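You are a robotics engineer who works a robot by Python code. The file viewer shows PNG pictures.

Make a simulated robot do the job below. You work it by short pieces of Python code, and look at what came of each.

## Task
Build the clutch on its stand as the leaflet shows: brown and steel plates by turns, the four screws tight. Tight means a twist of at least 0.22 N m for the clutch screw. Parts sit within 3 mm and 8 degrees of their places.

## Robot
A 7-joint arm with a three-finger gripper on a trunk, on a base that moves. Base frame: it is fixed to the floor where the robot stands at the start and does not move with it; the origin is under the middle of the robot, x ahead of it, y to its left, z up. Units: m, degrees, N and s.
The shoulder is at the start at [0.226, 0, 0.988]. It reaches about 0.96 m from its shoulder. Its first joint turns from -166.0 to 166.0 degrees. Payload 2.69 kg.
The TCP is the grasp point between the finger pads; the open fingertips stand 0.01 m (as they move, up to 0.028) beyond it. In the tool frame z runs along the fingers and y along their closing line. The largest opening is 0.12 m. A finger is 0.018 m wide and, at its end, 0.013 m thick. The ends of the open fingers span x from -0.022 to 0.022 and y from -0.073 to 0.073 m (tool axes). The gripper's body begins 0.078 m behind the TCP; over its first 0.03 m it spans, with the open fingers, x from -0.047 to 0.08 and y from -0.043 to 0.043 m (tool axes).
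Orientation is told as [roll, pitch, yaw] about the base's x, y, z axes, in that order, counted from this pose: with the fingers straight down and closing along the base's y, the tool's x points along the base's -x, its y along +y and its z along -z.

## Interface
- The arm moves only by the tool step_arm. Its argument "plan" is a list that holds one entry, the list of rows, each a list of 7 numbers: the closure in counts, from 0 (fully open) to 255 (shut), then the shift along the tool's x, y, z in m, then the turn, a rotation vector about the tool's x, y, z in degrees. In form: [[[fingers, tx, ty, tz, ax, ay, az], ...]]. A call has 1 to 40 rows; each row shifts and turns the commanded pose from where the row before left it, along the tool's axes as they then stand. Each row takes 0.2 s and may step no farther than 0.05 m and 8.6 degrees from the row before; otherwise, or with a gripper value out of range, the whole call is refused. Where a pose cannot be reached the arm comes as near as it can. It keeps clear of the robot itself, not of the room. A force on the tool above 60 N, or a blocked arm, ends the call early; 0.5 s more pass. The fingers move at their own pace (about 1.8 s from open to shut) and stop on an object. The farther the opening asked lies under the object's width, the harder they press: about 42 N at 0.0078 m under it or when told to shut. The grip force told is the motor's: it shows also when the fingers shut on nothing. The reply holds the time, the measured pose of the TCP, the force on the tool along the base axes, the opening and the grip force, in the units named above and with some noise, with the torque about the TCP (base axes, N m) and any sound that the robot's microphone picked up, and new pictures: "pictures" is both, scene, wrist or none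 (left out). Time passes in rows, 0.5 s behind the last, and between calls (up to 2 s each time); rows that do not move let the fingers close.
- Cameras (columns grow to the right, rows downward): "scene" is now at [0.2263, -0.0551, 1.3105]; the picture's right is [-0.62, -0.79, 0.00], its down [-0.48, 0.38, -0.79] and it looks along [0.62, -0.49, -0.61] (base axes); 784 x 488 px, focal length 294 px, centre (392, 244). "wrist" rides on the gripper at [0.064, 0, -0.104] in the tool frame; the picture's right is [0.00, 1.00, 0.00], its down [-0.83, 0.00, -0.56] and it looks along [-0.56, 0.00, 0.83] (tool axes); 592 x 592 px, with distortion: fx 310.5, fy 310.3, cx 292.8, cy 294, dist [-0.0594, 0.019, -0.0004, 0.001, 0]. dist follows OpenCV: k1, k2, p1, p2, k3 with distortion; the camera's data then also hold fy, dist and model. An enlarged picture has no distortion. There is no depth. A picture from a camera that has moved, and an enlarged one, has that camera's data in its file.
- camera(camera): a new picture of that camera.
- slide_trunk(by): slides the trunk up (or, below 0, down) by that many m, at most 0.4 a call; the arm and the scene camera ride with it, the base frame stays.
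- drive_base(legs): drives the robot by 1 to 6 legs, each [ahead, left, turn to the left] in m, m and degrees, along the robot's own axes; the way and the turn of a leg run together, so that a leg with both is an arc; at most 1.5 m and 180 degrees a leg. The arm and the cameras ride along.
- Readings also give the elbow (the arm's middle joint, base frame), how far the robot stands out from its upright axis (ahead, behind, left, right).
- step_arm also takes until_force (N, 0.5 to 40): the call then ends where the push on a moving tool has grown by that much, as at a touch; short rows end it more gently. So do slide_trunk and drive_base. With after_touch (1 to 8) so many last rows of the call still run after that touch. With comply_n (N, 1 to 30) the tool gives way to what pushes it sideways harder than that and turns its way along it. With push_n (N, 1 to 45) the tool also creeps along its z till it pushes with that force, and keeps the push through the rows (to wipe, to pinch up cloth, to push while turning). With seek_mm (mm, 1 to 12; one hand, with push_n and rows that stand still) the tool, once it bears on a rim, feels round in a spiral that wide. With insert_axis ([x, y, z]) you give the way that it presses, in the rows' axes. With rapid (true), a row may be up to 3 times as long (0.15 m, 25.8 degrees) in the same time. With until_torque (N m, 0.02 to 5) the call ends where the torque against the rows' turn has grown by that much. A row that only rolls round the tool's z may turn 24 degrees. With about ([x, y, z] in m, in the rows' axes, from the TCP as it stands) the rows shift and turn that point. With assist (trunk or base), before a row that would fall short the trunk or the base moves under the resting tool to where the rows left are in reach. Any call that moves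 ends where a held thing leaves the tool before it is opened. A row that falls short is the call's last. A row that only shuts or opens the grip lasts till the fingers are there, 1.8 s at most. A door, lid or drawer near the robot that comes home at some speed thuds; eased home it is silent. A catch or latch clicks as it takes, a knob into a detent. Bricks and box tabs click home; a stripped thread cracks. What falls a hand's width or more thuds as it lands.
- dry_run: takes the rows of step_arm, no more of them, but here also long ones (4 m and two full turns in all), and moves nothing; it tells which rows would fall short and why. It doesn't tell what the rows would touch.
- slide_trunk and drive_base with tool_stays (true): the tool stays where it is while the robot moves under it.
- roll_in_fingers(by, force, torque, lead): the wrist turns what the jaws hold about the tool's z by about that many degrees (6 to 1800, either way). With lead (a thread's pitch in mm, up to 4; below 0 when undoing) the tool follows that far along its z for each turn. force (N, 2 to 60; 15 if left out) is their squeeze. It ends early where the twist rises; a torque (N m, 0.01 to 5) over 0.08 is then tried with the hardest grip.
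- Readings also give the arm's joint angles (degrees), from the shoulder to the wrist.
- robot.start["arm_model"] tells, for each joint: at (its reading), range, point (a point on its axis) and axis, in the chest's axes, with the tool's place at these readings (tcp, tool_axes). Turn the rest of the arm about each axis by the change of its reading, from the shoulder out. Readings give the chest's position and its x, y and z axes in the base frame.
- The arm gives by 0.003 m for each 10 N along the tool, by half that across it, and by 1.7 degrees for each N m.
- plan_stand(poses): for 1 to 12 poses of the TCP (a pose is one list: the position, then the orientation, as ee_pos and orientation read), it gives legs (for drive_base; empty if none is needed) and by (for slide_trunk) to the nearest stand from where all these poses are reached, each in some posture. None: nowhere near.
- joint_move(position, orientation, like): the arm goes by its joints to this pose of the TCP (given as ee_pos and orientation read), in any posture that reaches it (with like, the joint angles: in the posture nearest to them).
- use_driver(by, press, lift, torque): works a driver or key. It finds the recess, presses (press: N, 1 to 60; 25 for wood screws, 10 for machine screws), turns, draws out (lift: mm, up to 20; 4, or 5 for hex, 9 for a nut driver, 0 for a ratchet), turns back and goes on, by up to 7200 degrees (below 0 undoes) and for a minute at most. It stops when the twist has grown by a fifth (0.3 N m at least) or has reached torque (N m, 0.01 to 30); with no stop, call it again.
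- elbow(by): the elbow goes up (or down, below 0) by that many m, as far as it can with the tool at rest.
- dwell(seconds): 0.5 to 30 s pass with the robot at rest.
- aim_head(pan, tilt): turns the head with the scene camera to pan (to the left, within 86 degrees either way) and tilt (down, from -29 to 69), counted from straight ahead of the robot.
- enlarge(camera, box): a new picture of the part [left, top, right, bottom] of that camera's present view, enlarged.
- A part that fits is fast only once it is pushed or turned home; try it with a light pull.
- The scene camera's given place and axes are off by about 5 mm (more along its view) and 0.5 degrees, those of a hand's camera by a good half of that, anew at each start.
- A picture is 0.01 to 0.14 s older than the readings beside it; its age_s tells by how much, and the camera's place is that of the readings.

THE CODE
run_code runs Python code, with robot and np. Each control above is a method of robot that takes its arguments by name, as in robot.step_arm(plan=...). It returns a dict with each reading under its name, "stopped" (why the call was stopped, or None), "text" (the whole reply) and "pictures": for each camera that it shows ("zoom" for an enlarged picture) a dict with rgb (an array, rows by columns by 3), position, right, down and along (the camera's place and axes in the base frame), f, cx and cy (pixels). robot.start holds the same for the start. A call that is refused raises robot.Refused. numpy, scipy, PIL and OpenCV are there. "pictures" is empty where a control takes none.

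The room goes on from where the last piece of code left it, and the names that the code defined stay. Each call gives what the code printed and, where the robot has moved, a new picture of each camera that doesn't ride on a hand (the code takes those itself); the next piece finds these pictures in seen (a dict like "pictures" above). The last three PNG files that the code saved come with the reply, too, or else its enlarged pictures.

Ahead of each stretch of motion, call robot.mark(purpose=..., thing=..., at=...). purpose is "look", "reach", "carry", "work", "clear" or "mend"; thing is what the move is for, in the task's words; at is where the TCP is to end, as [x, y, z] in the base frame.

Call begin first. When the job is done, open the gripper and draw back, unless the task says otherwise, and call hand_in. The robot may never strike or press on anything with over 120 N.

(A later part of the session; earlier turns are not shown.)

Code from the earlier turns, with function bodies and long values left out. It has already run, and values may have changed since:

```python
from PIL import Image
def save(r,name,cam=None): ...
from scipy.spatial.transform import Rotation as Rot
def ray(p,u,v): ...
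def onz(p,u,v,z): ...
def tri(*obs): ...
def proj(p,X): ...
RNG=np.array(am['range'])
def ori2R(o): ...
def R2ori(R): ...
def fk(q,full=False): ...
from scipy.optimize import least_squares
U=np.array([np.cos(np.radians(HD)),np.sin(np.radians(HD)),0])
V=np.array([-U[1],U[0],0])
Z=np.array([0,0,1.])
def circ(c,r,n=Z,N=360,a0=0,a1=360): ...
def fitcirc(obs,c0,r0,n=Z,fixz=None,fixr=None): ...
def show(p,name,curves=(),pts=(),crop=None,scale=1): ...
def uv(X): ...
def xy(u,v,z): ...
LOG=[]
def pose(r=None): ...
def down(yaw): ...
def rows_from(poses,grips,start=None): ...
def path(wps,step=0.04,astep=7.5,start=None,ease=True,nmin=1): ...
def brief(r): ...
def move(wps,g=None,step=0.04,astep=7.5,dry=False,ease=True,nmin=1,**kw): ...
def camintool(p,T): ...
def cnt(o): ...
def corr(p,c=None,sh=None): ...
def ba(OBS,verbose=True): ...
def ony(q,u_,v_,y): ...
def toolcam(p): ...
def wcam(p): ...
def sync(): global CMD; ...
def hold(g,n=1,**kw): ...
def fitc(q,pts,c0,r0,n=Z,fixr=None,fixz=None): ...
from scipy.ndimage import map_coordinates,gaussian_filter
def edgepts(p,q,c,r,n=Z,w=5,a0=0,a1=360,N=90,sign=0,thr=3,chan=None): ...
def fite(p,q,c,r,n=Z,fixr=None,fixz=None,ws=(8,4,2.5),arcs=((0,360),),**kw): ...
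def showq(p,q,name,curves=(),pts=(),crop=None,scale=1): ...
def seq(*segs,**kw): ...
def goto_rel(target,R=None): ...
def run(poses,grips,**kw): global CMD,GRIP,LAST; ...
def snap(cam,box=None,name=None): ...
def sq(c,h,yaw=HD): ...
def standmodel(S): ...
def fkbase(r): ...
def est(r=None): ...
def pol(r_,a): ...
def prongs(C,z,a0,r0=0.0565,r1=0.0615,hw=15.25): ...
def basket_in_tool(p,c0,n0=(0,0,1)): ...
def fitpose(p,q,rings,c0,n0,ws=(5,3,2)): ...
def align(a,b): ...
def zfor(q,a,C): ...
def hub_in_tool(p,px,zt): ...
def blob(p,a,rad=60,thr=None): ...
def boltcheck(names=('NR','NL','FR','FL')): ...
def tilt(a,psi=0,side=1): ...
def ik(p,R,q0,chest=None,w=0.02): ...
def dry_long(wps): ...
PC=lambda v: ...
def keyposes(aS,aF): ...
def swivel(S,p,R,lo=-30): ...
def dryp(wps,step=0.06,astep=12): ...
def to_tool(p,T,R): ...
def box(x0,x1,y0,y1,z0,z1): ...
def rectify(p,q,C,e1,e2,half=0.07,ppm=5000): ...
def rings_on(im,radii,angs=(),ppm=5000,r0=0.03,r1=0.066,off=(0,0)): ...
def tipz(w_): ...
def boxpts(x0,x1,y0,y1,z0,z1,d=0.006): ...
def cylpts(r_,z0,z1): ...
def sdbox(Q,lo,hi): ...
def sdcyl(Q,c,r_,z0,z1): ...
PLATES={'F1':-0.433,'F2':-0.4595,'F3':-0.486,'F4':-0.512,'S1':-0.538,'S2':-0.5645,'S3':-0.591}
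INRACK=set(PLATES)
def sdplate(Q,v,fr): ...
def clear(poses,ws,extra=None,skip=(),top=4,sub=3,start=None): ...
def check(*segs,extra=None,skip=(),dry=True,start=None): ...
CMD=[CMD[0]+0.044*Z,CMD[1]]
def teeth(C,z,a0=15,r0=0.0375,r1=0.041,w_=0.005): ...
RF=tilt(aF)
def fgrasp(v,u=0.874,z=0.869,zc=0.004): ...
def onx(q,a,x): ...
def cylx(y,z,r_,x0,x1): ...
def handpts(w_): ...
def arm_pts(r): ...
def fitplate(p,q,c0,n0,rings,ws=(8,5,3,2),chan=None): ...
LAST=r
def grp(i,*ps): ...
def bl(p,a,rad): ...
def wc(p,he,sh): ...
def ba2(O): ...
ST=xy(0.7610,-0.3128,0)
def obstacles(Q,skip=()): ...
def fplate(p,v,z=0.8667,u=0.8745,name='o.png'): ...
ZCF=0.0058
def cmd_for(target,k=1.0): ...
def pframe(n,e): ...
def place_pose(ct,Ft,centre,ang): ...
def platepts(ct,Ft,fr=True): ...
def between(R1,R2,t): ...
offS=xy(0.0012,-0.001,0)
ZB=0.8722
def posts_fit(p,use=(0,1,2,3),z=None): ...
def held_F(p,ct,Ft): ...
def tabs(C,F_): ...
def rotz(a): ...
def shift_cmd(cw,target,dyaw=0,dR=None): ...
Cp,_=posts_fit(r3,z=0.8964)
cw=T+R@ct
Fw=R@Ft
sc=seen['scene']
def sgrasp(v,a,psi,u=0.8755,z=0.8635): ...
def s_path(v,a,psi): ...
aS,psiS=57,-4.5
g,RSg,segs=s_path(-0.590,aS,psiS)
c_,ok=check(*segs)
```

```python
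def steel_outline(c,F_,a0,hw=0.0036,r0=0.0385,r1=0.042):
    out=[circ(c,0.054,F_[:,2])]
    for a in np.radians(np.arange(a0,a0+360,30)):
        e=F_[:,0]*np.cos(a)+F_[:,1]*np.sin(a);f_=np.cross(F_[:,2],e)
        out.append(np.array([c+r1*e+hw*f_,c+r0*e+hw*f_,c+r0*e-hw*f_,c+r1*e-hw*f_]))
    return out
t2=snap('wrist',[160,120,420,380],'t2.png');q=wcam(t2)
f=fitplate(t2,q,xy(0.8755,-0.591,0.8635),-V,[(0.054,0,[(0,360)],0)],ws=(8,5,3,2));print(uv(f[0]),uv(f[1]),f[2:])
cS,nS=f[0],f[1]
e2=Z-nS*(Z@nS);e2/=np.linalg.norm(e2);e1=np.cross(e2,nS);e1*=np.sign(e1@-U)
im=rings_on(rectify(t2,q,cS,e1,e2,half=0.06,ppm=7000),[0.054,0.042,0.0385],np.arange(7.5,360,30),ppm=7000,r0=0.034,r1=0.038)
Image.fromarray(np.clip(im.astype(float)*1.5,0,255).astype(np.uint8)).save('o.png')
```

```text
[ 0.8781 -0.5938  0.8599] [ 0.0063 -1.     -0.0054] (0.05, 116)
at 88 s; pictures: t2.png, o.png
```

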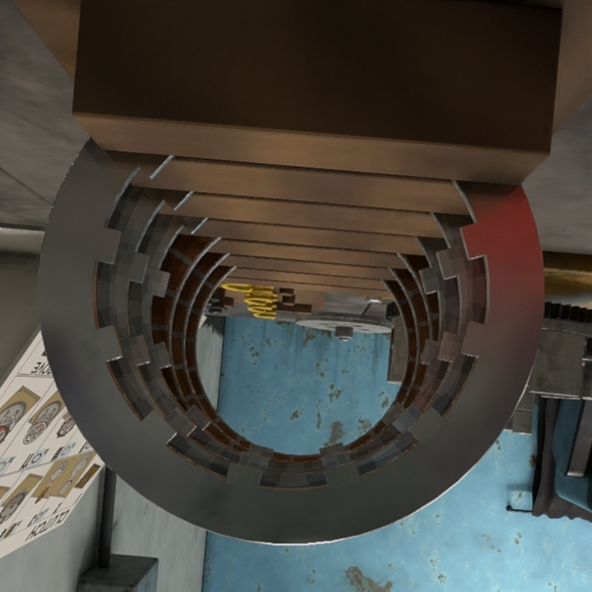

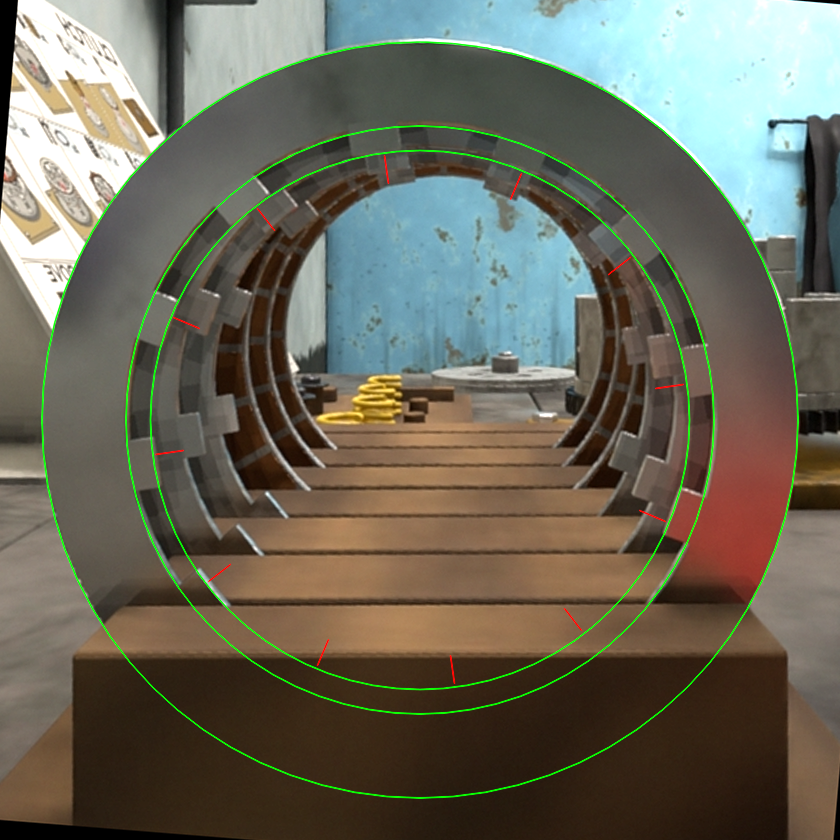

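```python
_,_,ZCS=sgrasp(-0.59,aS,psiS);print(ZCS)
cSm=cS+0.001*V
g=cSm-ZCS*RSg[:,2]
c=cmd_for(g);print(uv(g),uv(c-CMD[0]))
segs=(([(c-0.010*RSg[:,2],RSg),(c,RSg)],0,0.005),)
c_,ok=check(*segs,skip=('S3',))
if ok:
    r=seq(*segs,('still',None,1),until_force=5)
    t3=snap('wrist',[120,110,470,420],'t3.png');q=wcam(t3)
    f=fitplate(t3,q,cS,-V,[(0.054,0,[(0,360)],0)],ws=(8,5,3,2));T,R=est();print(uv(f[0]),uv(f[1]),f[2:],'in tool',R.T@(f[0]+0.001*V-T))
```

```text
0.008780124815734508
[ 0.8777 -0.6002  0.8647] [ 0.0049  0.0192 -0.014 ]
7 rows; clearance mm [(8.9, 'block', 6), (15.4, 'S2', 6), (20.9, 'tray', 4), (31.6, 'rackbase', 6)] every row is in reach
t 90.0 uvz [ 0.8789 -0.601   0.8658] ori [-8.3, -56.6, 77.2] F [0.9, -0.4, -0.5] T [-0.01, 0.03, 0.03] open 0.1203 gf 0.0 q [28.8, 113.4, 138.8, 67.2, 64.7, 114.4, 16.7] stopped None
  > joints allow a turn about the tool's z of: [150.0, -190.0]
  fk [ 0.8776 -0.6001  0.8681] fk-cmd mm [-1.4  0.2  0.8] read-cmd [-0.1 -0.7 -1.5] deg [-0.12  0.07 -0.43] chest [0.2106, -0.4219, 1.0282]
[ 0.8777 -0.594   0.8617] [ 0.014  -0.9984 -0.0545] (0.068, 123) in tool [0.001  0.0006 0.0093]
at 90 s; pictures: scene, t3.png
```

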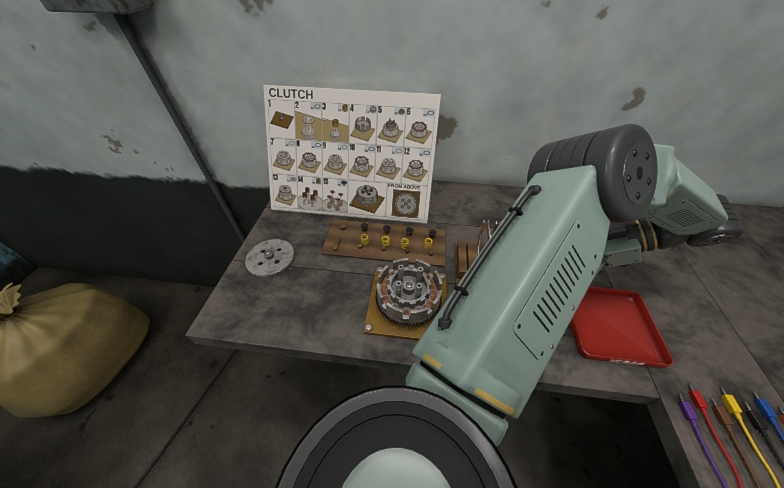

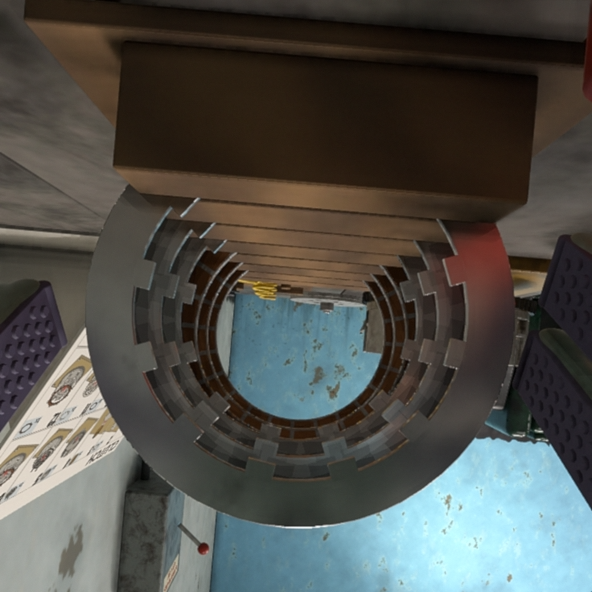

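```python
r=seq(('grip',cnt(0.1015),1),('still',None,1))
t4=snap('wrist',[120,110,470,420],'t4.png')
def fit_fixn(p,q,c0,n,r_=0.054,ws=(6,4,2),arcs=((0,360),),sign=0):
    x=np.array(c0,float)
    for w_ in ws:
        E=np.concatenate([e for e in [edgepts(p,q,x,r_,n,w_,a,b,N=int(abs(b-a)/2),sign=sign,thr=1.5) for a,b in arcs] if len(e)])
        rs=[ray(q,*a) for a in E];o=rs[0][0];D=np.array([a[1] for a in rs])
        def res(c):
            X=o+D*(((c-o)@n)/(D@n))[:,None];return (np.linalg.norm(X-c,axis=1)-r_)*1000
        s=least_squares(res,x,x_scale=.001,loss='cauchy',f_scale=0.15);x=s.x
    return x,round(float(np.median(np.abs(s.fun))),3),len(E)
T,R=est();nt=R.T@(-V)
x=fit_fixn(t4,toolcam(t4),R.T@(cS-T),nt);print(x,nt)
ct=x[0]-0.001*nt;Ft=pframe(nt,R.T@(-U));print(ct)
_=showq(t4,toolcam(t4),'o.png',steel_outline(x[0],Ft,-9.5),scale=1.6)
```

```text
t 91.4 uvz [ 0.8783 -0.6013  0.866 ] ori [-8.5, -56.7, 77.4] F [-0.1, 0.1, 2.7] T [0.01, -0.05, 0.01] open 0.1084 gf 32.2 q [28.9, 113.4, 138.8, 67.2, 64.7, 114.4, 16.5] stopped None
  > mean force: [-0.71, 0.16, 1.22]
  > joints allow a turn about the tool's z of: [150.0, -190.0]
  fk [ 0.8772 -0.6009  0.8683] fk-cmd mm [-1.9 -0.6  1. ] read-cmd [-0.7 -1.  -1.3] deg [-0.2  -0.1  -0.42] chest [0.2104, -0.4218, 1.0283]
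(array([ 0.0003, -0.0002,  0.0083]), 0.075, 120) [ 0.5465 -0.0072 -0.8374]
[-0.0003 -0.0002  0.0091]
at 91 s; pictures: scene, t4.png, o.png
```

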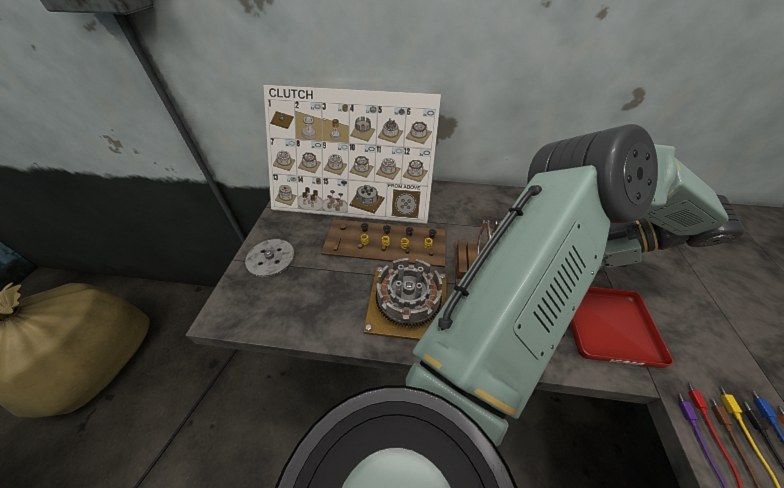

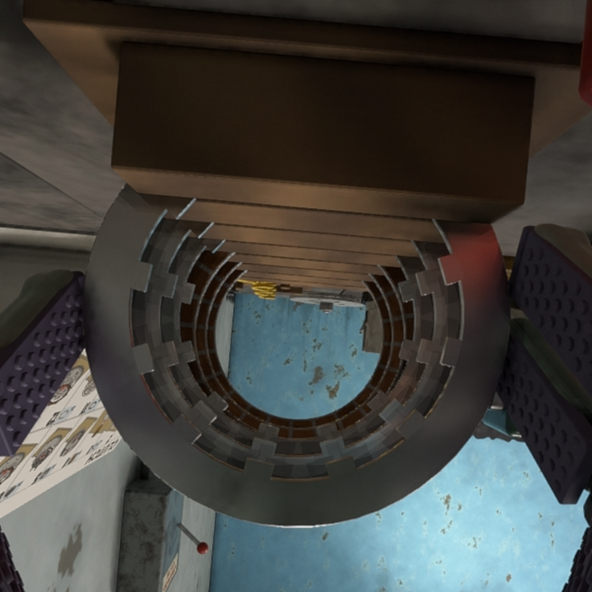

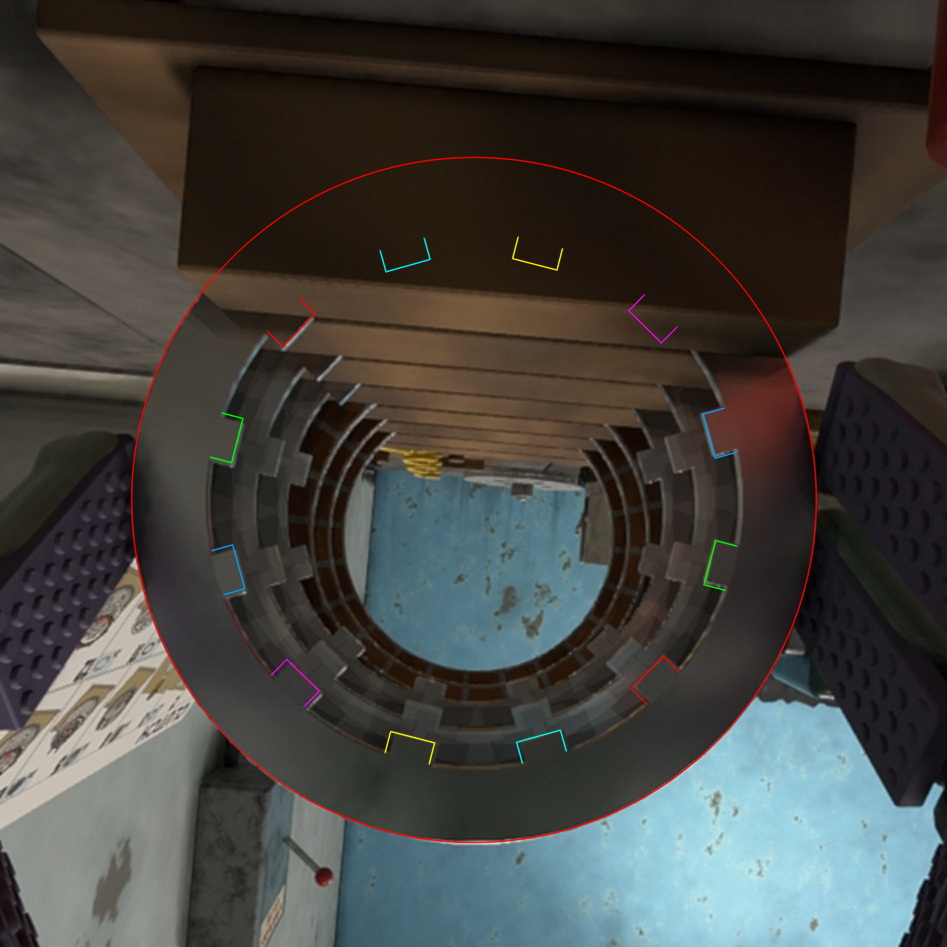

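```python
def turnF(F_,a): return pframe(F_[:,2],F_[:,0]*np.cos(np.radians(a))+F_[:,1]*np.sin(np.radians(a)))
Ft=turnF(Ft,-9.5)
INRACK.discard('S3')
def s_carry(ct,Ft,v):
    Tp,Rp=place_pose(ct,Ft,ST+0.906*Z,180);p0=CMD[0];R0c=CMD[1]
    W=lambda c,t:(c-between(R0c,Rp,t)@ct,between(R0c,Rp,t))
    lift=([(p0+0.033*Z,R0c)],None,0.008)
    carry=([W(xy(0.876,v-0.012,0.92),0.2),W(xy(0.87,v+0.02,0.958),0.48),W(xy(0.83,0.5*(v-0.313)+0.02,0.968),0.78),(Tp+offS+xy(0.008,-0.015,0.022),between(R0c,Rp,0.98)),(Tp+offS+0.008*Z,Rp)],None,0.025,6)
    fin=([(Tp+offS,Rp)],None,0.004)
    c_,_=check(carry,fin,extra=platepts(ct,Ft,False),start=(p0+0.033*Z,R0c),dry=False)
    c2,ok=check(lift,carry,fin)
    return Tp,Rp,(lift,carry,fin),ok and c_>1 and c2>3
Tp,Rp,segs,ok=s_carry(ct,Ft,-0.593);print(uv(Tp),uv(Rp[:,2]))
if ok:
    robot.mark(purpose='carry',thing='steel plate',at=list(Tp-0.02*Z))
    r=seq(*segs,('still',None,1));print('elbow',uv(r['elbow']))
    t5=snap('wrist',[120,110,470,420],'t5.png')
    t6=snap('scene',[345,235,476,335],'t6.png')
```

```text
25 rows; clearance mm [(7.3, 'block', 0), (8.8, 'posts', 24), (13.7, 'S2', 9), (16.0, 'basket', 24)] 
31 rows; clearance mm [(2.0, 'block', 0), (9.4, 'S2', 2), (16.0, 'basket', 30), (17.7, 'posts', 25)] every row is in reach
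[ 0.7596 -0.3082  0.9138] [ 0.1396 -0.5285 -0.8374]
at 91 s; pictures: scene
```

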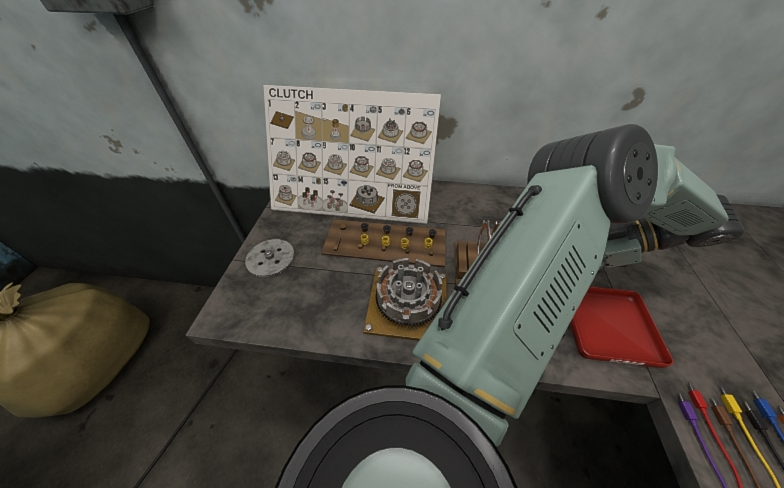

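```python
robot.mark(purpose='carry',thing='steel plate',at=list(Tp-0.02*Z))
r=seq(*segs,('still',None,1));print('elbow',uv(r['elbow']))
t5=snap('wrist',[120,110,470,420],'t5.png')
t6=snap('scene',[345,235,476,335],'t6.png')
```

```text
t 97.9 uvz [ 0.7607 -0.3097  0.9113] ori [-0.6, 33.1, 84.2] F [-0.3, -0.4, -0.5] T [0.02, -0.03, 0.06] open 0.1084 gf 31.9 q [-86.8, 76.6, 68.7, 136.8, 68.5, 84.7, 27.1] stopped None
  > joints allow a turn about the tool's z of: [150.0, -170.0]
  fk [ 0.7598 -0.3082  0.9125] fk-cmd mm [-1.   1.  -1.3] read-cmd [-0.1 -0.5 -2.5] deg [ 0.03 -0.14 -0.19] chest [0.2105, -0.422, 1.0285]
elbow [0.4764 0.0291 0.9571]
at 98 s; pictures: scene, t5.png, t6.png
```

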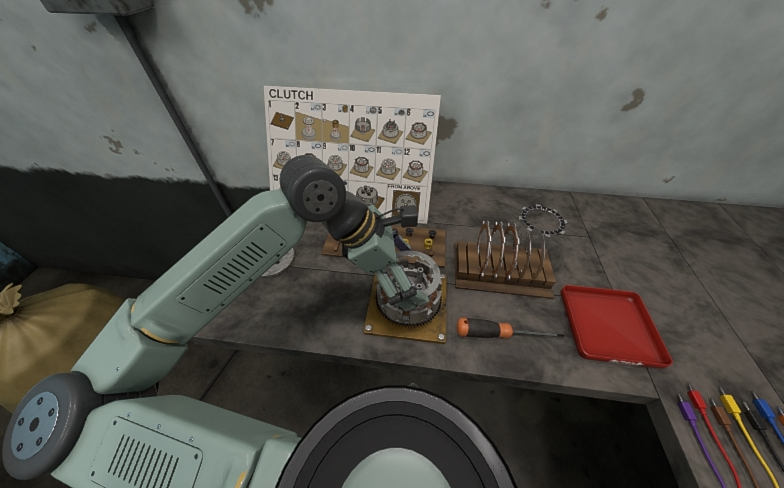

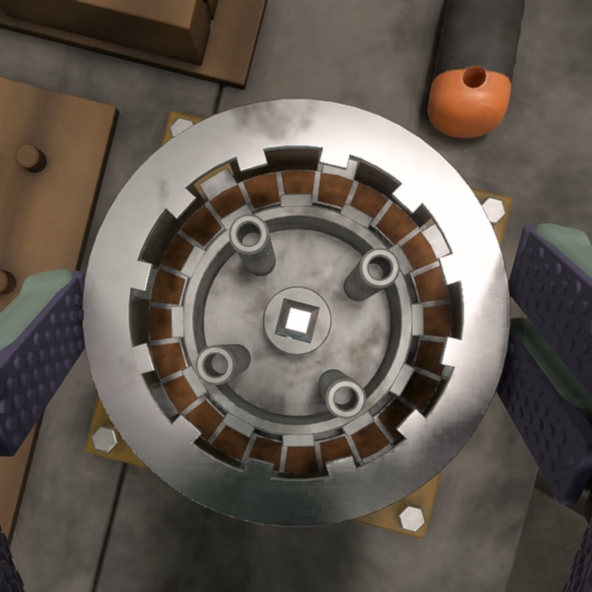

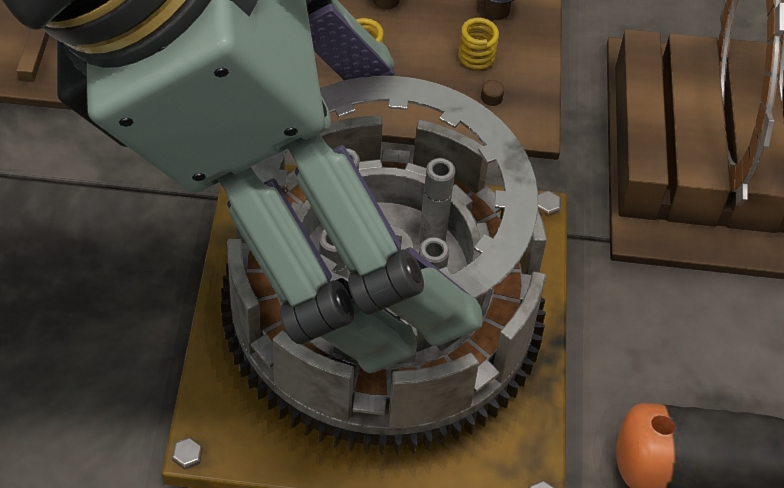

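```python
def comb_angle(p,q,c,F_,radii,hw,pitch=30,rng=6):
    im=gaussian_filter(p['rgb'].astype(float),(0.7,0.7,0));t=np.arange(0,360,0.1);G=0
    ds=np.arange(-rng,rng+.01,0.1);sc=np.zeros(len(ds))
    for r_ in radii:
        m=proj(q,c+r_*(np.outer(np.cos(np.radians(t)),F_[:,0])+np.outer(np.sin(np.radians(t)),F_[:,1])))
        s_=np.stack([map_coordinates(im[...,k],[m[:,1],m[:,0]],order=1,mode='nearest') for k in range(3)],1)
        G=np.sqrt(np.linalg.norm(np.roll(s_,-2,0)-np.roll(s_,2,0),axis=1));h=np.degrees(np.arcsin(hw/r_))
        for i,d in enumerate(ds):
            a=np.concatenate([np.arange(0,360,pitch)+d+h,np.arange(0,360,pitch)+d-h]);sc[i]+=np.interp(a%360,t,G,period=360).mean()
    sc=gaussian_filter(sc,3);return float(ds[sc.argmax()])
def held_S(p,ct,Ft):
    q=toolcam(p);n=Ft[:,2]
    x=fit_fixn(p,q,ct+0.001*n,n,ws=(5,3,2));d=comb_angle(p,q,x[0],Ft,(0.0393,0.040,0.0407,0.0413),0.0036)
    print('steel in tool',x[0]-0.001*n,x[1:],'turn',round(d,2));return x[0]-0.001*n,turnF(Ft,d)
def steel_report(p,name='o.png'):
    global ct,Ft,cw,Fw,Cp,hub_turn
    Cp,hub_turn=posts_fit(p,z=0.8964)
    ct,Ft=held_S(p,ct,Ft);T,R=p['read'];cw=T+R@ct;Fw=R@Ft
    ang=np.degrees(np.arctan2(*uv(Fw[:,0])[1::-1]))%360
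    print('plate',uv(cw),'normal',uv(Fw[:,2]),'ang',round(ang,2),'| off mm',np.round(uv(Cp-cw)[:2]*1000,2),'turn needed',round(180+hub_turn-ang,2))
    showq(p,wcam(p),name,steel_outline(cw+0.001*Z,Fw,0)+teeth(Cp*np.array([1,1,0]),0.871,15+hub_turn),scale=1.7)
    return 180+hub_turn-ang
dy=steel_report(t5)
```

```text
posts centre [ 0.7608 -0.3129  0.8964] turn -0.26 scale 1.0102 res [0.46 0.29 0.28 0.22]
steel in tool [-0.0004 -0.0001  0.0091] (0.069, 177) turn 0.7
plate [ 0.7613 -0.3129  0.9044] normal [-0.0019 -0.0012  1.    ] ang 180.45 | off mm [-0.43 -0.05] turn needed -0.71
at 98 s; pictures: o.png
```

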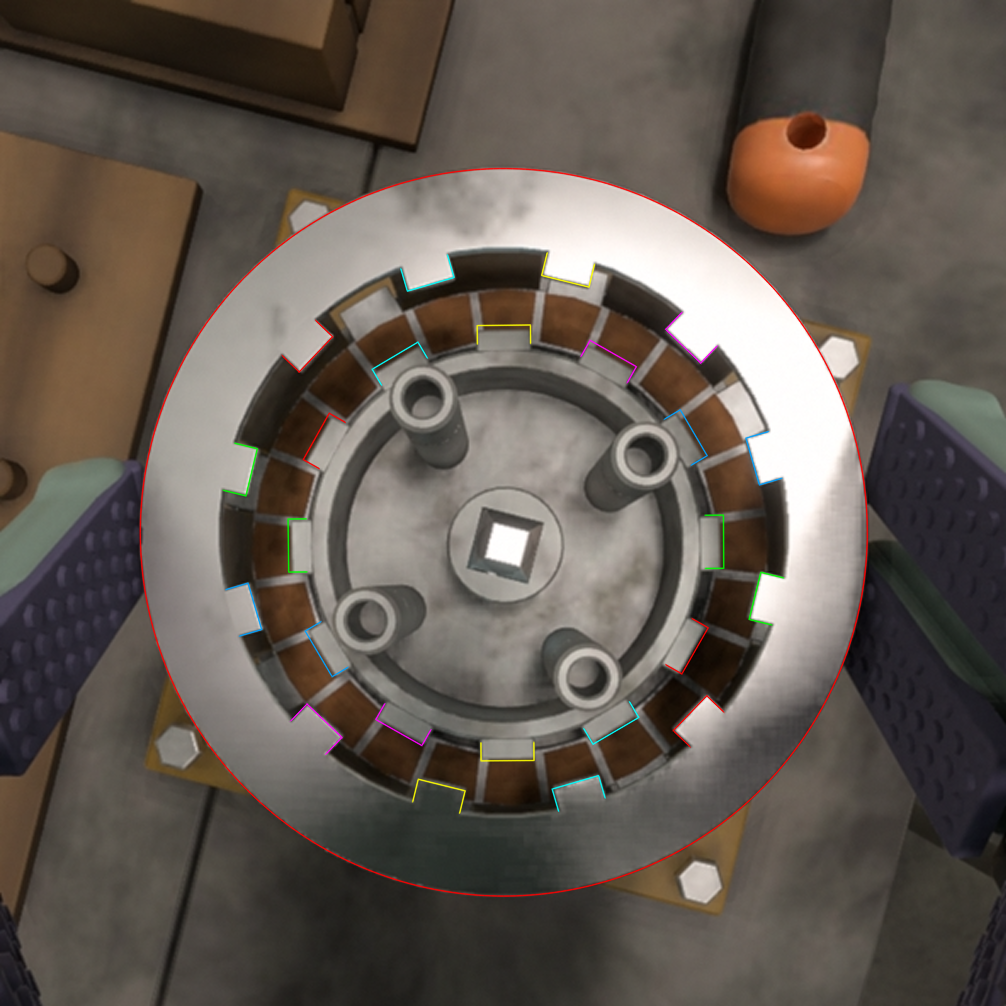

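```python
c,Rc=shift_cmd(cw,np.array([Cp[0],Cp[1],cw[2]]),dy)
r=seq(([(c-0.009*Z,Rc)],None,0.005),([(c-0.017*Z,Rc)],None,0.002),('still',None,1),until_force=2.5)
t7=snap('wrist',[120,110,470,420]);dy=steel_report(t7)
t8=snap('scene',[345,235,476,335],'t8.png')
```

```text
t 100.3 uvz [ 0.7604 -0.3091  0.8941] ori [-0.7, 33.1, 83.8] F [0.4, 0.6, -0.9] T [0.02, 0.02, 0.04] open 0.1084 gf 32.1 q [-87.6, 75.0, 71.5, 137.3, 70.9, 84.2, 28.6] stopped None
  > joints allow a turn about the tool's z of: [150.0, -190.0]
  fk [ 0.76   -0.3087  0.8949] fk-cmd mm [-0.4  0.6 -1.9] read-cmd [-0.   0.1 -2.7] deg [-0.04 -0.17  0.01] chest [0.2106, -0.422, 1.0285]
posts centre [ 0.7612 -0.3129  0.8964] turn 0.34 scale 1.0112 res [0.38 0.53 0.28 0.26]
steel in tool [-0.0004 -0.0001  0.0092] (0.068, 176) turn -0.0
plate [ 0.7614 -0.3132  0.8868] normal [-0.003  -0.0006  1.    ] ang 180.01 | off mm [-0.24  0.29] turn needed 0.33
at 100 s; pictures: scene, o.png, t8.png
```

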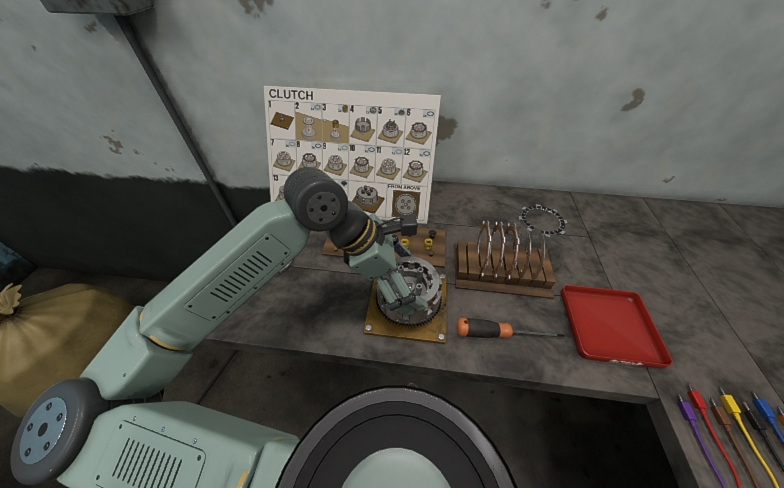

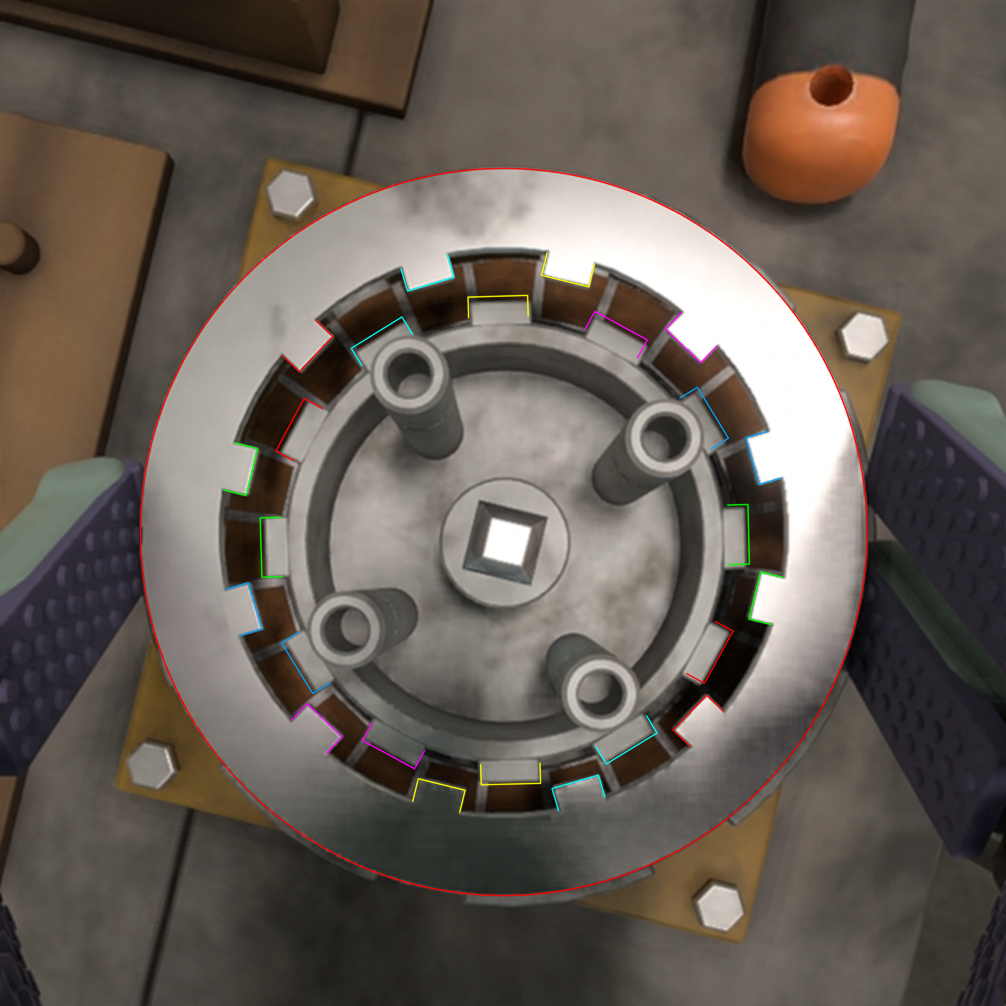

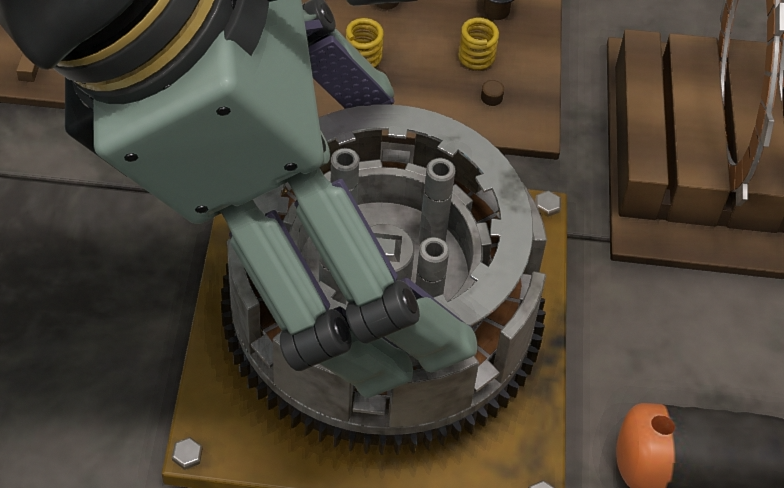

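```python
r=seq(('grip',0,1),('still',None,1))
t9=snap('wrist',[120,110,470,420],'t9.png')
t8=snap('scene',[345,235,476,335],'t8.png')
```

```text
t 101.5 uvz [ 0.7604 -0.3091  0.8941] ori [-0.7, 33.1, 83.8] F [-0.4, -0.7, -0.9] T [0.04, -0.02, -0.03] open 0.1199 gf 0.1 q [-87.6, 75.0, 71.5, 137.3, 70.9, 84.2, 28.6] stopped None
  > mean force: [-0.04, 0.18, 0.0]
  > joints allow a turn about the tool's z of: [150.0, -190.0]
  fk [ 0.7601 -0.3087  0.895 ] fk-cmd mm [-0.4  0.6 -1.8] read-cmd [-0.1  0.2 -2.7] deg [-0.05 -0.18  0.01] chest [0.2105, -0.422, 1.0286]
at 102 s; pictures: scene, t9.png, t8.png
```

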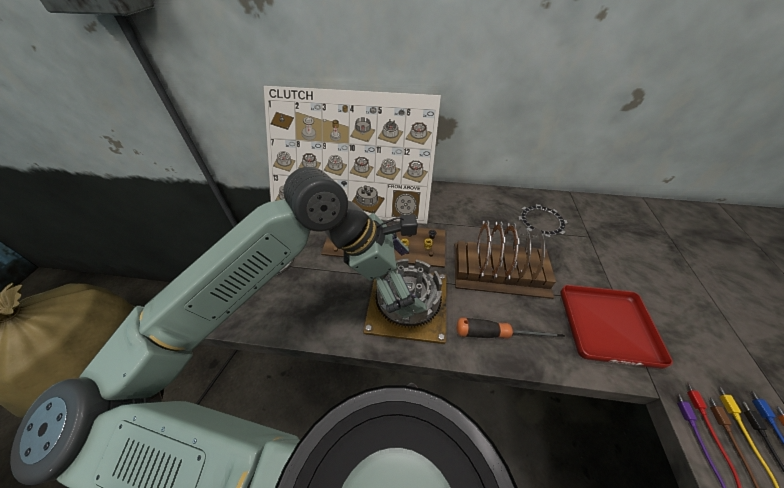

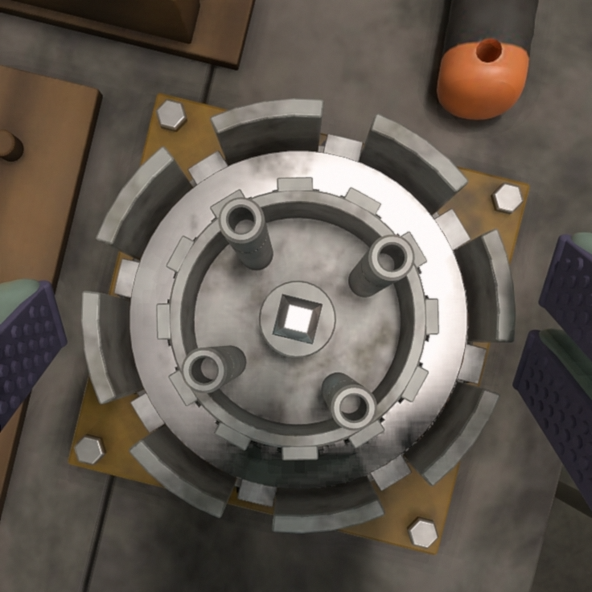

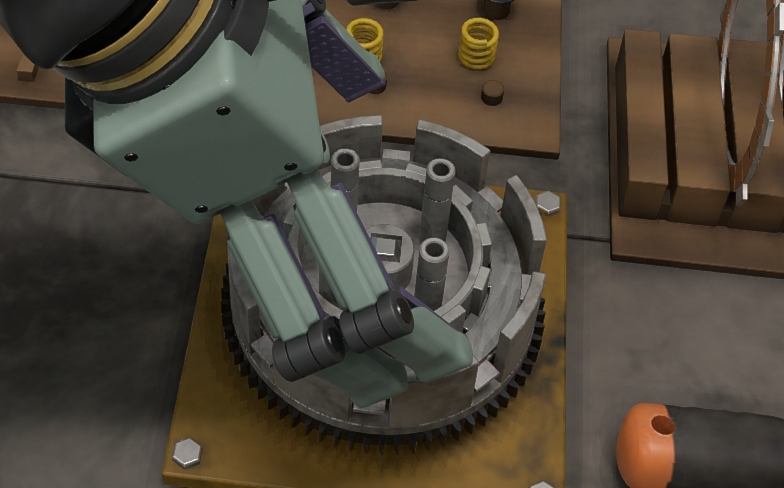

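```python
def stack_top(p,z0):
    q=wcam(p);x=fit_fixn(p,q,ST+z0*Z,Z,ws=(8,5,3,2));print('top plate',uv(x[0]),x[1:]);return x[0]
stack_top(t9,0.854)
def slot_angle(p):
    q=wcam(p);F_=pframe(Z,U);return comb_angle(p,q,ST+ZB*Z,F_,(0.058,0.0592,0.0604),0.0075,45,rng=12)
print('slots',slot_angle(t9))
def jac(q):
    p,R,pts,axs=fk(q,True);return p,R,np.vstack([np.cross(axs,p-pts).T,axs.T])
def predict(poses,q0,k=0.0,n=4):
    C=np.array(LAST['chest axes']).T;ch=np.array(LAST['chest position']);q=np.array(q0,float);out=[]
    mid=RNG.mean(1);half=(RNG[:,1]-RNG[:,0])/2
    for p,R in poses:
        pc=C.T@(p-ch);Rc=C.T@R
        for _ in range(n):
            a,b,J=jac(q);e=np.concatenate([pc-a,Rot.from_matrix(Rc@b.T).as_rotvec()]);Jp=np.linalg.pinv(J)
            q=q+np.degrees(Jp@e)-k/n*(np.eye(7)-Jp@J)@(((q-mid)/half)**3*half)
            q=np.clip(q,RNG[:,0],RNG[:,1])
        pts=fk(q,True)[2];out.append((q.copy(),uv(ch+C@pts[3]),uv(ch+C@pts[5])))
    return out
RS=[x[0] if isinstance(x,tuple) else x for x in LOG];byt={x['clock']:x for x in RS}
for ta,tb in ((64.1,68.5),(73.6,79.1),(69.9,72.2)):
    A_,B_=byt[ta],byt[tb];ps,_=path([est(B_)],0.025,6,start=est(A_))
    for k in (0,0.05): print(ta,k,np.round(predict(ps,A_['joint angles'],k)[-1][0],1))
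    print('  real',B_['joint angles'])
def f_path(v):
    g0=xy(0.8755,v,0.865)-RF@np.array([0,0,ZCF]);hov=g0+0.016*V+0.026*Z;p0=CMD[0]
    return g0,(([(p0+xy(0.004,0,0.035),CMD[1]),(xy(0.835,-0.36,0.955),between(CMD[1],RF,0.5)),(hov+xy(-0.002,0.012,0.028),between(CMD[1],RF,0.9)),(hov+xy(0,0.003,0.008),RF)],0,0.03),([(hov,RF)],None,0.004))
g0,segs=f_path(-0.4593);check(*segs)
ps,_=path(segs[0][0]+[(g0,RF)],0.02,5)
o_=predict(ps,LAST['joint angles']);print(o_[-3],o_[-1])
```

```text
top plate [ 0.7607 -0.313   0.8536] (0.08, 177)
slots -0.20000000000004192
64.1 0 [-72.   61.1  82.6 110.7  47.   64.9  65.9]
64.1 0.05 [-71.8  60.2  81.9 110.7  47.9  65.6  65.2]
  real [-71.7, 59.3, 81.3, 110.8, 48.9, 66.2, 64.5]
73.6 0 [-69.2 124.   79.1 138.1  67.5  79.9  45.8]
73.6 0.05 [-69.  123.3  78.8 138.1  68.   80.8  45.4]
  real [-65.2, 109.1, 74.9, 138.1, 73.8, 94.6, 40.4]
69.9 0 [-70.6  79.1  99.7 110.6  24.8  50.9  86.8]
69.9 0.05 [-70.9  77.3  98.5 110.6  27.4  51.7  84.7]
  real [-70.6, 79.1, 100.0, 110.6, 24.6, 50.7, 87.2]
14 rows; clearance mm [(9.8, 'basket', 0), (10.4, 'F2', 13), (27.3, 'posts', 2), (34.0, 'board', 13)] every row is in reach
(array([-66.5952,  47.9977,  74.1275, 111.9274,  61.4971,  71.2729,  56.9525]), array([ 0.5683, -0.0813,  0.7949]), array([ 0.8755, -0.2125,  0.9335])) (array([-66.6185,  46.2981,  76.1267, 111.5898,  63.3135,  70.545 ,  58.2988]), array([ 0.5657, -0.0887,  0.786 ]), array([ 0.8755, -0.2234,  0.9152]))
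at 102 s; pictures: scene
```

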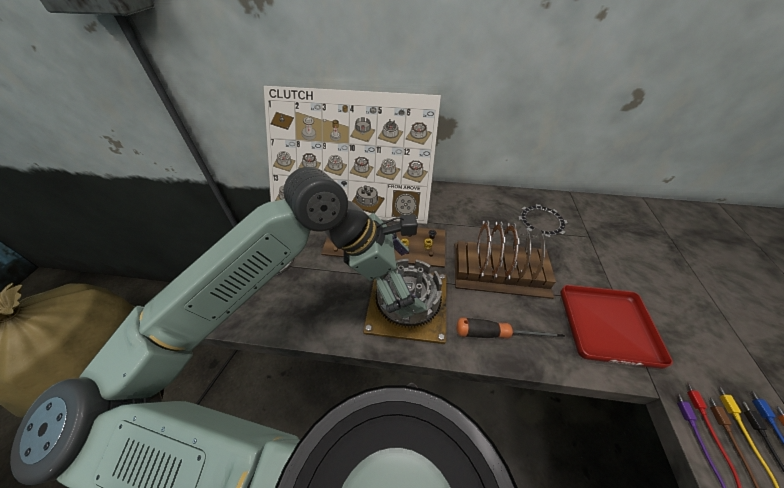

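```python
def elbow(by):
    global LAST
    r=robot.elbow(by=by);LAST=r;LOG.append((r,None));brief(r);print('elbow',uv(r['elbow']));return r
def go_F(name):
    global g0
    v=PLATES[name]+0.0002
    g0,segs=f_path(v);c_,ok=check(*segs)
    ps,_=path(segs[0][0]+[(g0,RF)],0.02,5);o_=predict(ps,LAST['joint angles']);zmin=min(x[1][2] for x in o_);print('lowest elbow',round(zmin,3))
    if ok and c_>4 and zmin>0.88:
        seq(*segs,('still',None,1));print('elbow',uv(LAST['elbow']))
        p=snap('wrist',[160,170,425,370]);return fplate(p,v,0.865,0.8755)
robot.mark(purpose='reach',thing='brown plate',at=list(g0))
elbow(0.16)
res=go_F('F2')
```

```text
t 102.9 uvz [ 0.7605 -0.3091  0.8943] ori [-0.6, 33.0, 83.9] F [0.0, 0.1, 0.3] T [-0.02, -0.01, 0.02] open 0.1199 gf 0.0 q [-93.5, 100.9, 81.7, 137.2, 56.2, 60.8, 40.6] stopped None
elbow [0.4403 0.027  1.0998]
14 rows; clearance mm [(9.8, 'basket', 0), (10.4, 'F2', 13), (27.3, 'posts', 2), (34.0, 'board', 13)] every row is in reach
lowest elbow 0.87
at 103 s; pictures: scene
```

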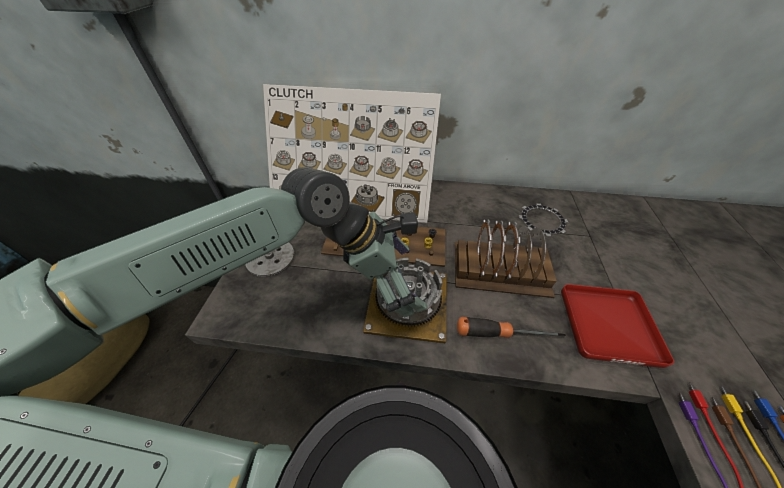

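```python
def go_F(name):
    global g0
    v=PLATES[name]+0.0002
    g0,segs=f_path(v);c_,ok=check(*segs)
    ps,_=path(segs[0][0]+[(g0,RF)],0.02,5);o_=predict(ps,LAST['joint angles']);zmin=min(x[1][2] for x in o_);print('lowest elbow',round(zmin,3))
    if ok and c_>4 and zmin>0.865:
        seq(*segs,('still',None,1));print('elbow',uv(LAST['elbow']))
        p=snap('wrist',[160,170,425,370]);return fplate(p,v,0.865,0.8755)
res=go_F('F2')
```

```text
14 rows; clearance mm [(9.8, 'basket', 0), (10.4, 'F2', 13), (27.3, 'posts', 2), (34.0, 'board', 13)] every row is in reach
lowest elbow 0.87
t 106.0 uvz [ 0.8748 -0.4384  0.8903] ori [-0.3, 78.0, 70.1] F [-0.4, 1.2, 0.7] T [0.0, 0.02, 0.02] open 0.1199 gf 0.1 q [-70.1, 65.9, 87.2, 112.0, 43.7, 58.0, 68.4] stopped None
  > joints allow a turn about the tool's z of: [120.0, -310.0]
  fk [ 0.8744 -0.4377  0.8911] fk-cmd mm [-1.1 -0.1 -1.1] read-cmd [-0.7 -0.8 -1.9] deg [ 0.08 -0.03 -0.32] chest [0.2104, -0.4222, 1.0272]
elbow [ 0.5696 -0.0212  0.8819]
face centre [ 0.8758 -0.4578  0.8659] normal [ 0.0016  1.     -0.0018] (0.093, 250)
at 106 s; pictures: scene, o.png
```

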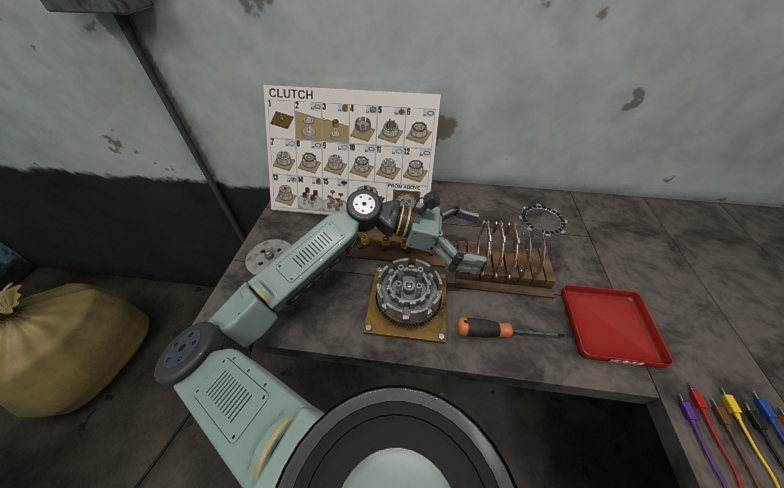

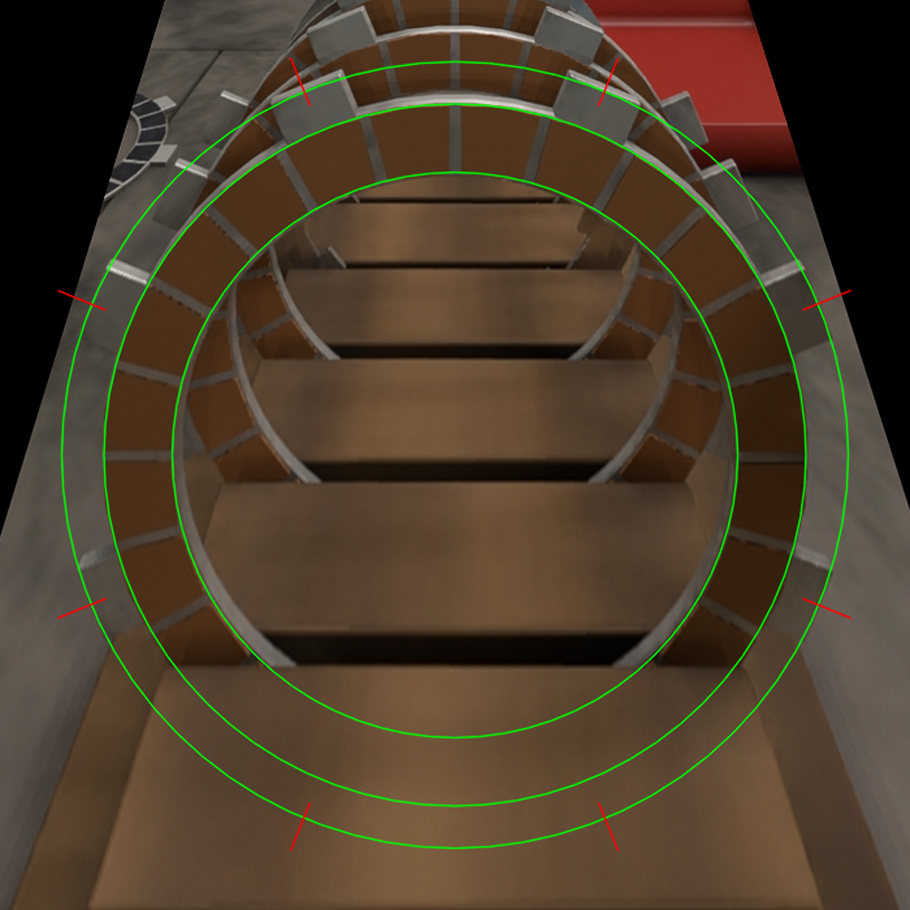

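```python
def take_F(name,c):
    global ct,Ft
    cF=c-0.0016*V;g0=cF-RF@np.array([0,0,0.0054]);g=g0-0.002*U
    off=0.8*(CMD[0]-est()[0])
    segs=(([(g0+off+0.009*V+0.017*Z,RF),(g0+off+0.004*V+0.008*Z,RF),(g0+off+0.001*V+0.002*Z-0.0005*U,RF),(g+off,RF)],0,0.005),('still',None,1))
    r=seq(*segs,until_force=6);print('elbow',uv(r['elbow']))
    if r['stopped']: return False
    p=snap('wrist',[120,150,470,400]);c2_,n2_=fplate(p,uv(cF)[1],cF[2],uv(cF)[0]);T,R=est();d=R.T@(c2_-0.0016*V-T)-np.array([0,-0.0022,0.0054]);print('off in tool',d*1000)
    if np.linalg.norm(d)>0.004: return False
    sg=[([(CMD[0]+R@d,RF)],0,0.004)] if np.linalg.norm(d)>0.0009 else []
    r=seq(*sg,('grip',cnt(0.1065),1),('still',None,1))
    p=snap('wrist',[110,150,480,400],'grip.png');T,R=est()
    ct,Ft=held_F(p,R.T@(cF-T),pframe(R.T@V,R.T@(-U)))
    return abs(r['opening']-0.1132)<0.001
ok=take_F('F2',res[0]);print(ok)
```

```text
t 108.1 uvz [ 0.8741 -0.4546  0.867 ] ori [-0.1, 78.0, 70.3] F [-0.2, -0.2, -0.1] T [0.01, -0.02, 0.02] open 0.1199 gf 0.0 q [-69.2, 64.0, 89.7, 111.8, 45.9, 56.2, 69.6] stopped None
  > joints allow a turn about the tool's z of: [120.0, -320.0]
  fk [ 0.8741 -0.4537  0.8677] fk-cmd mm [-0.6  0.3 -0.4] read-cmd [-0.6 -0.6 -1. ] deg [ 0.06 -0.03 -0.31] chest [0.2104, -0.4222, 1.0272]
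elbow [ 0.5762 -0.0308  0.8685]
face centre [ 0.8756 -0.4582  0.8662] normal [ 0.0018  1.     -0.0049] (0.085, 247)
off in tool [-0.0877  0.6401  0.7475]
t 109.4 uvz [ 0.8746 -0.4548  0.8666] ori [0.0, 77.8, 70.2] F [-0.1, 2.7, 0.0] T [0.05, -0.02, -0.05] open 0.113 gf 25.7 q [-69.2, 64.1, 89.7, 111.9, 45.9, 56.3, 69.5] stopped None
  > mean force: [0.68, 1.12, 0.38]
  > joints allow a turn about the tool's z of: [120.0, -320.0]
  fk [ 0.8731 -0.4538  0.8679] fk-cmd mm [-0.9  0.9  0.1] read-cmd [ 0.6 -0.1 -1.2] deg [ 0.18 -0.03 -0.47] chest [0.2104, -0.4221, 1.0272]
plate in tool [ 0.0002 -0.0022  0.0069] [-0.2121  0.009  -0.9772] turn -0.25 (0.087, 251)
True
at 109 s; pictures: scene, o.png, grip.png
```

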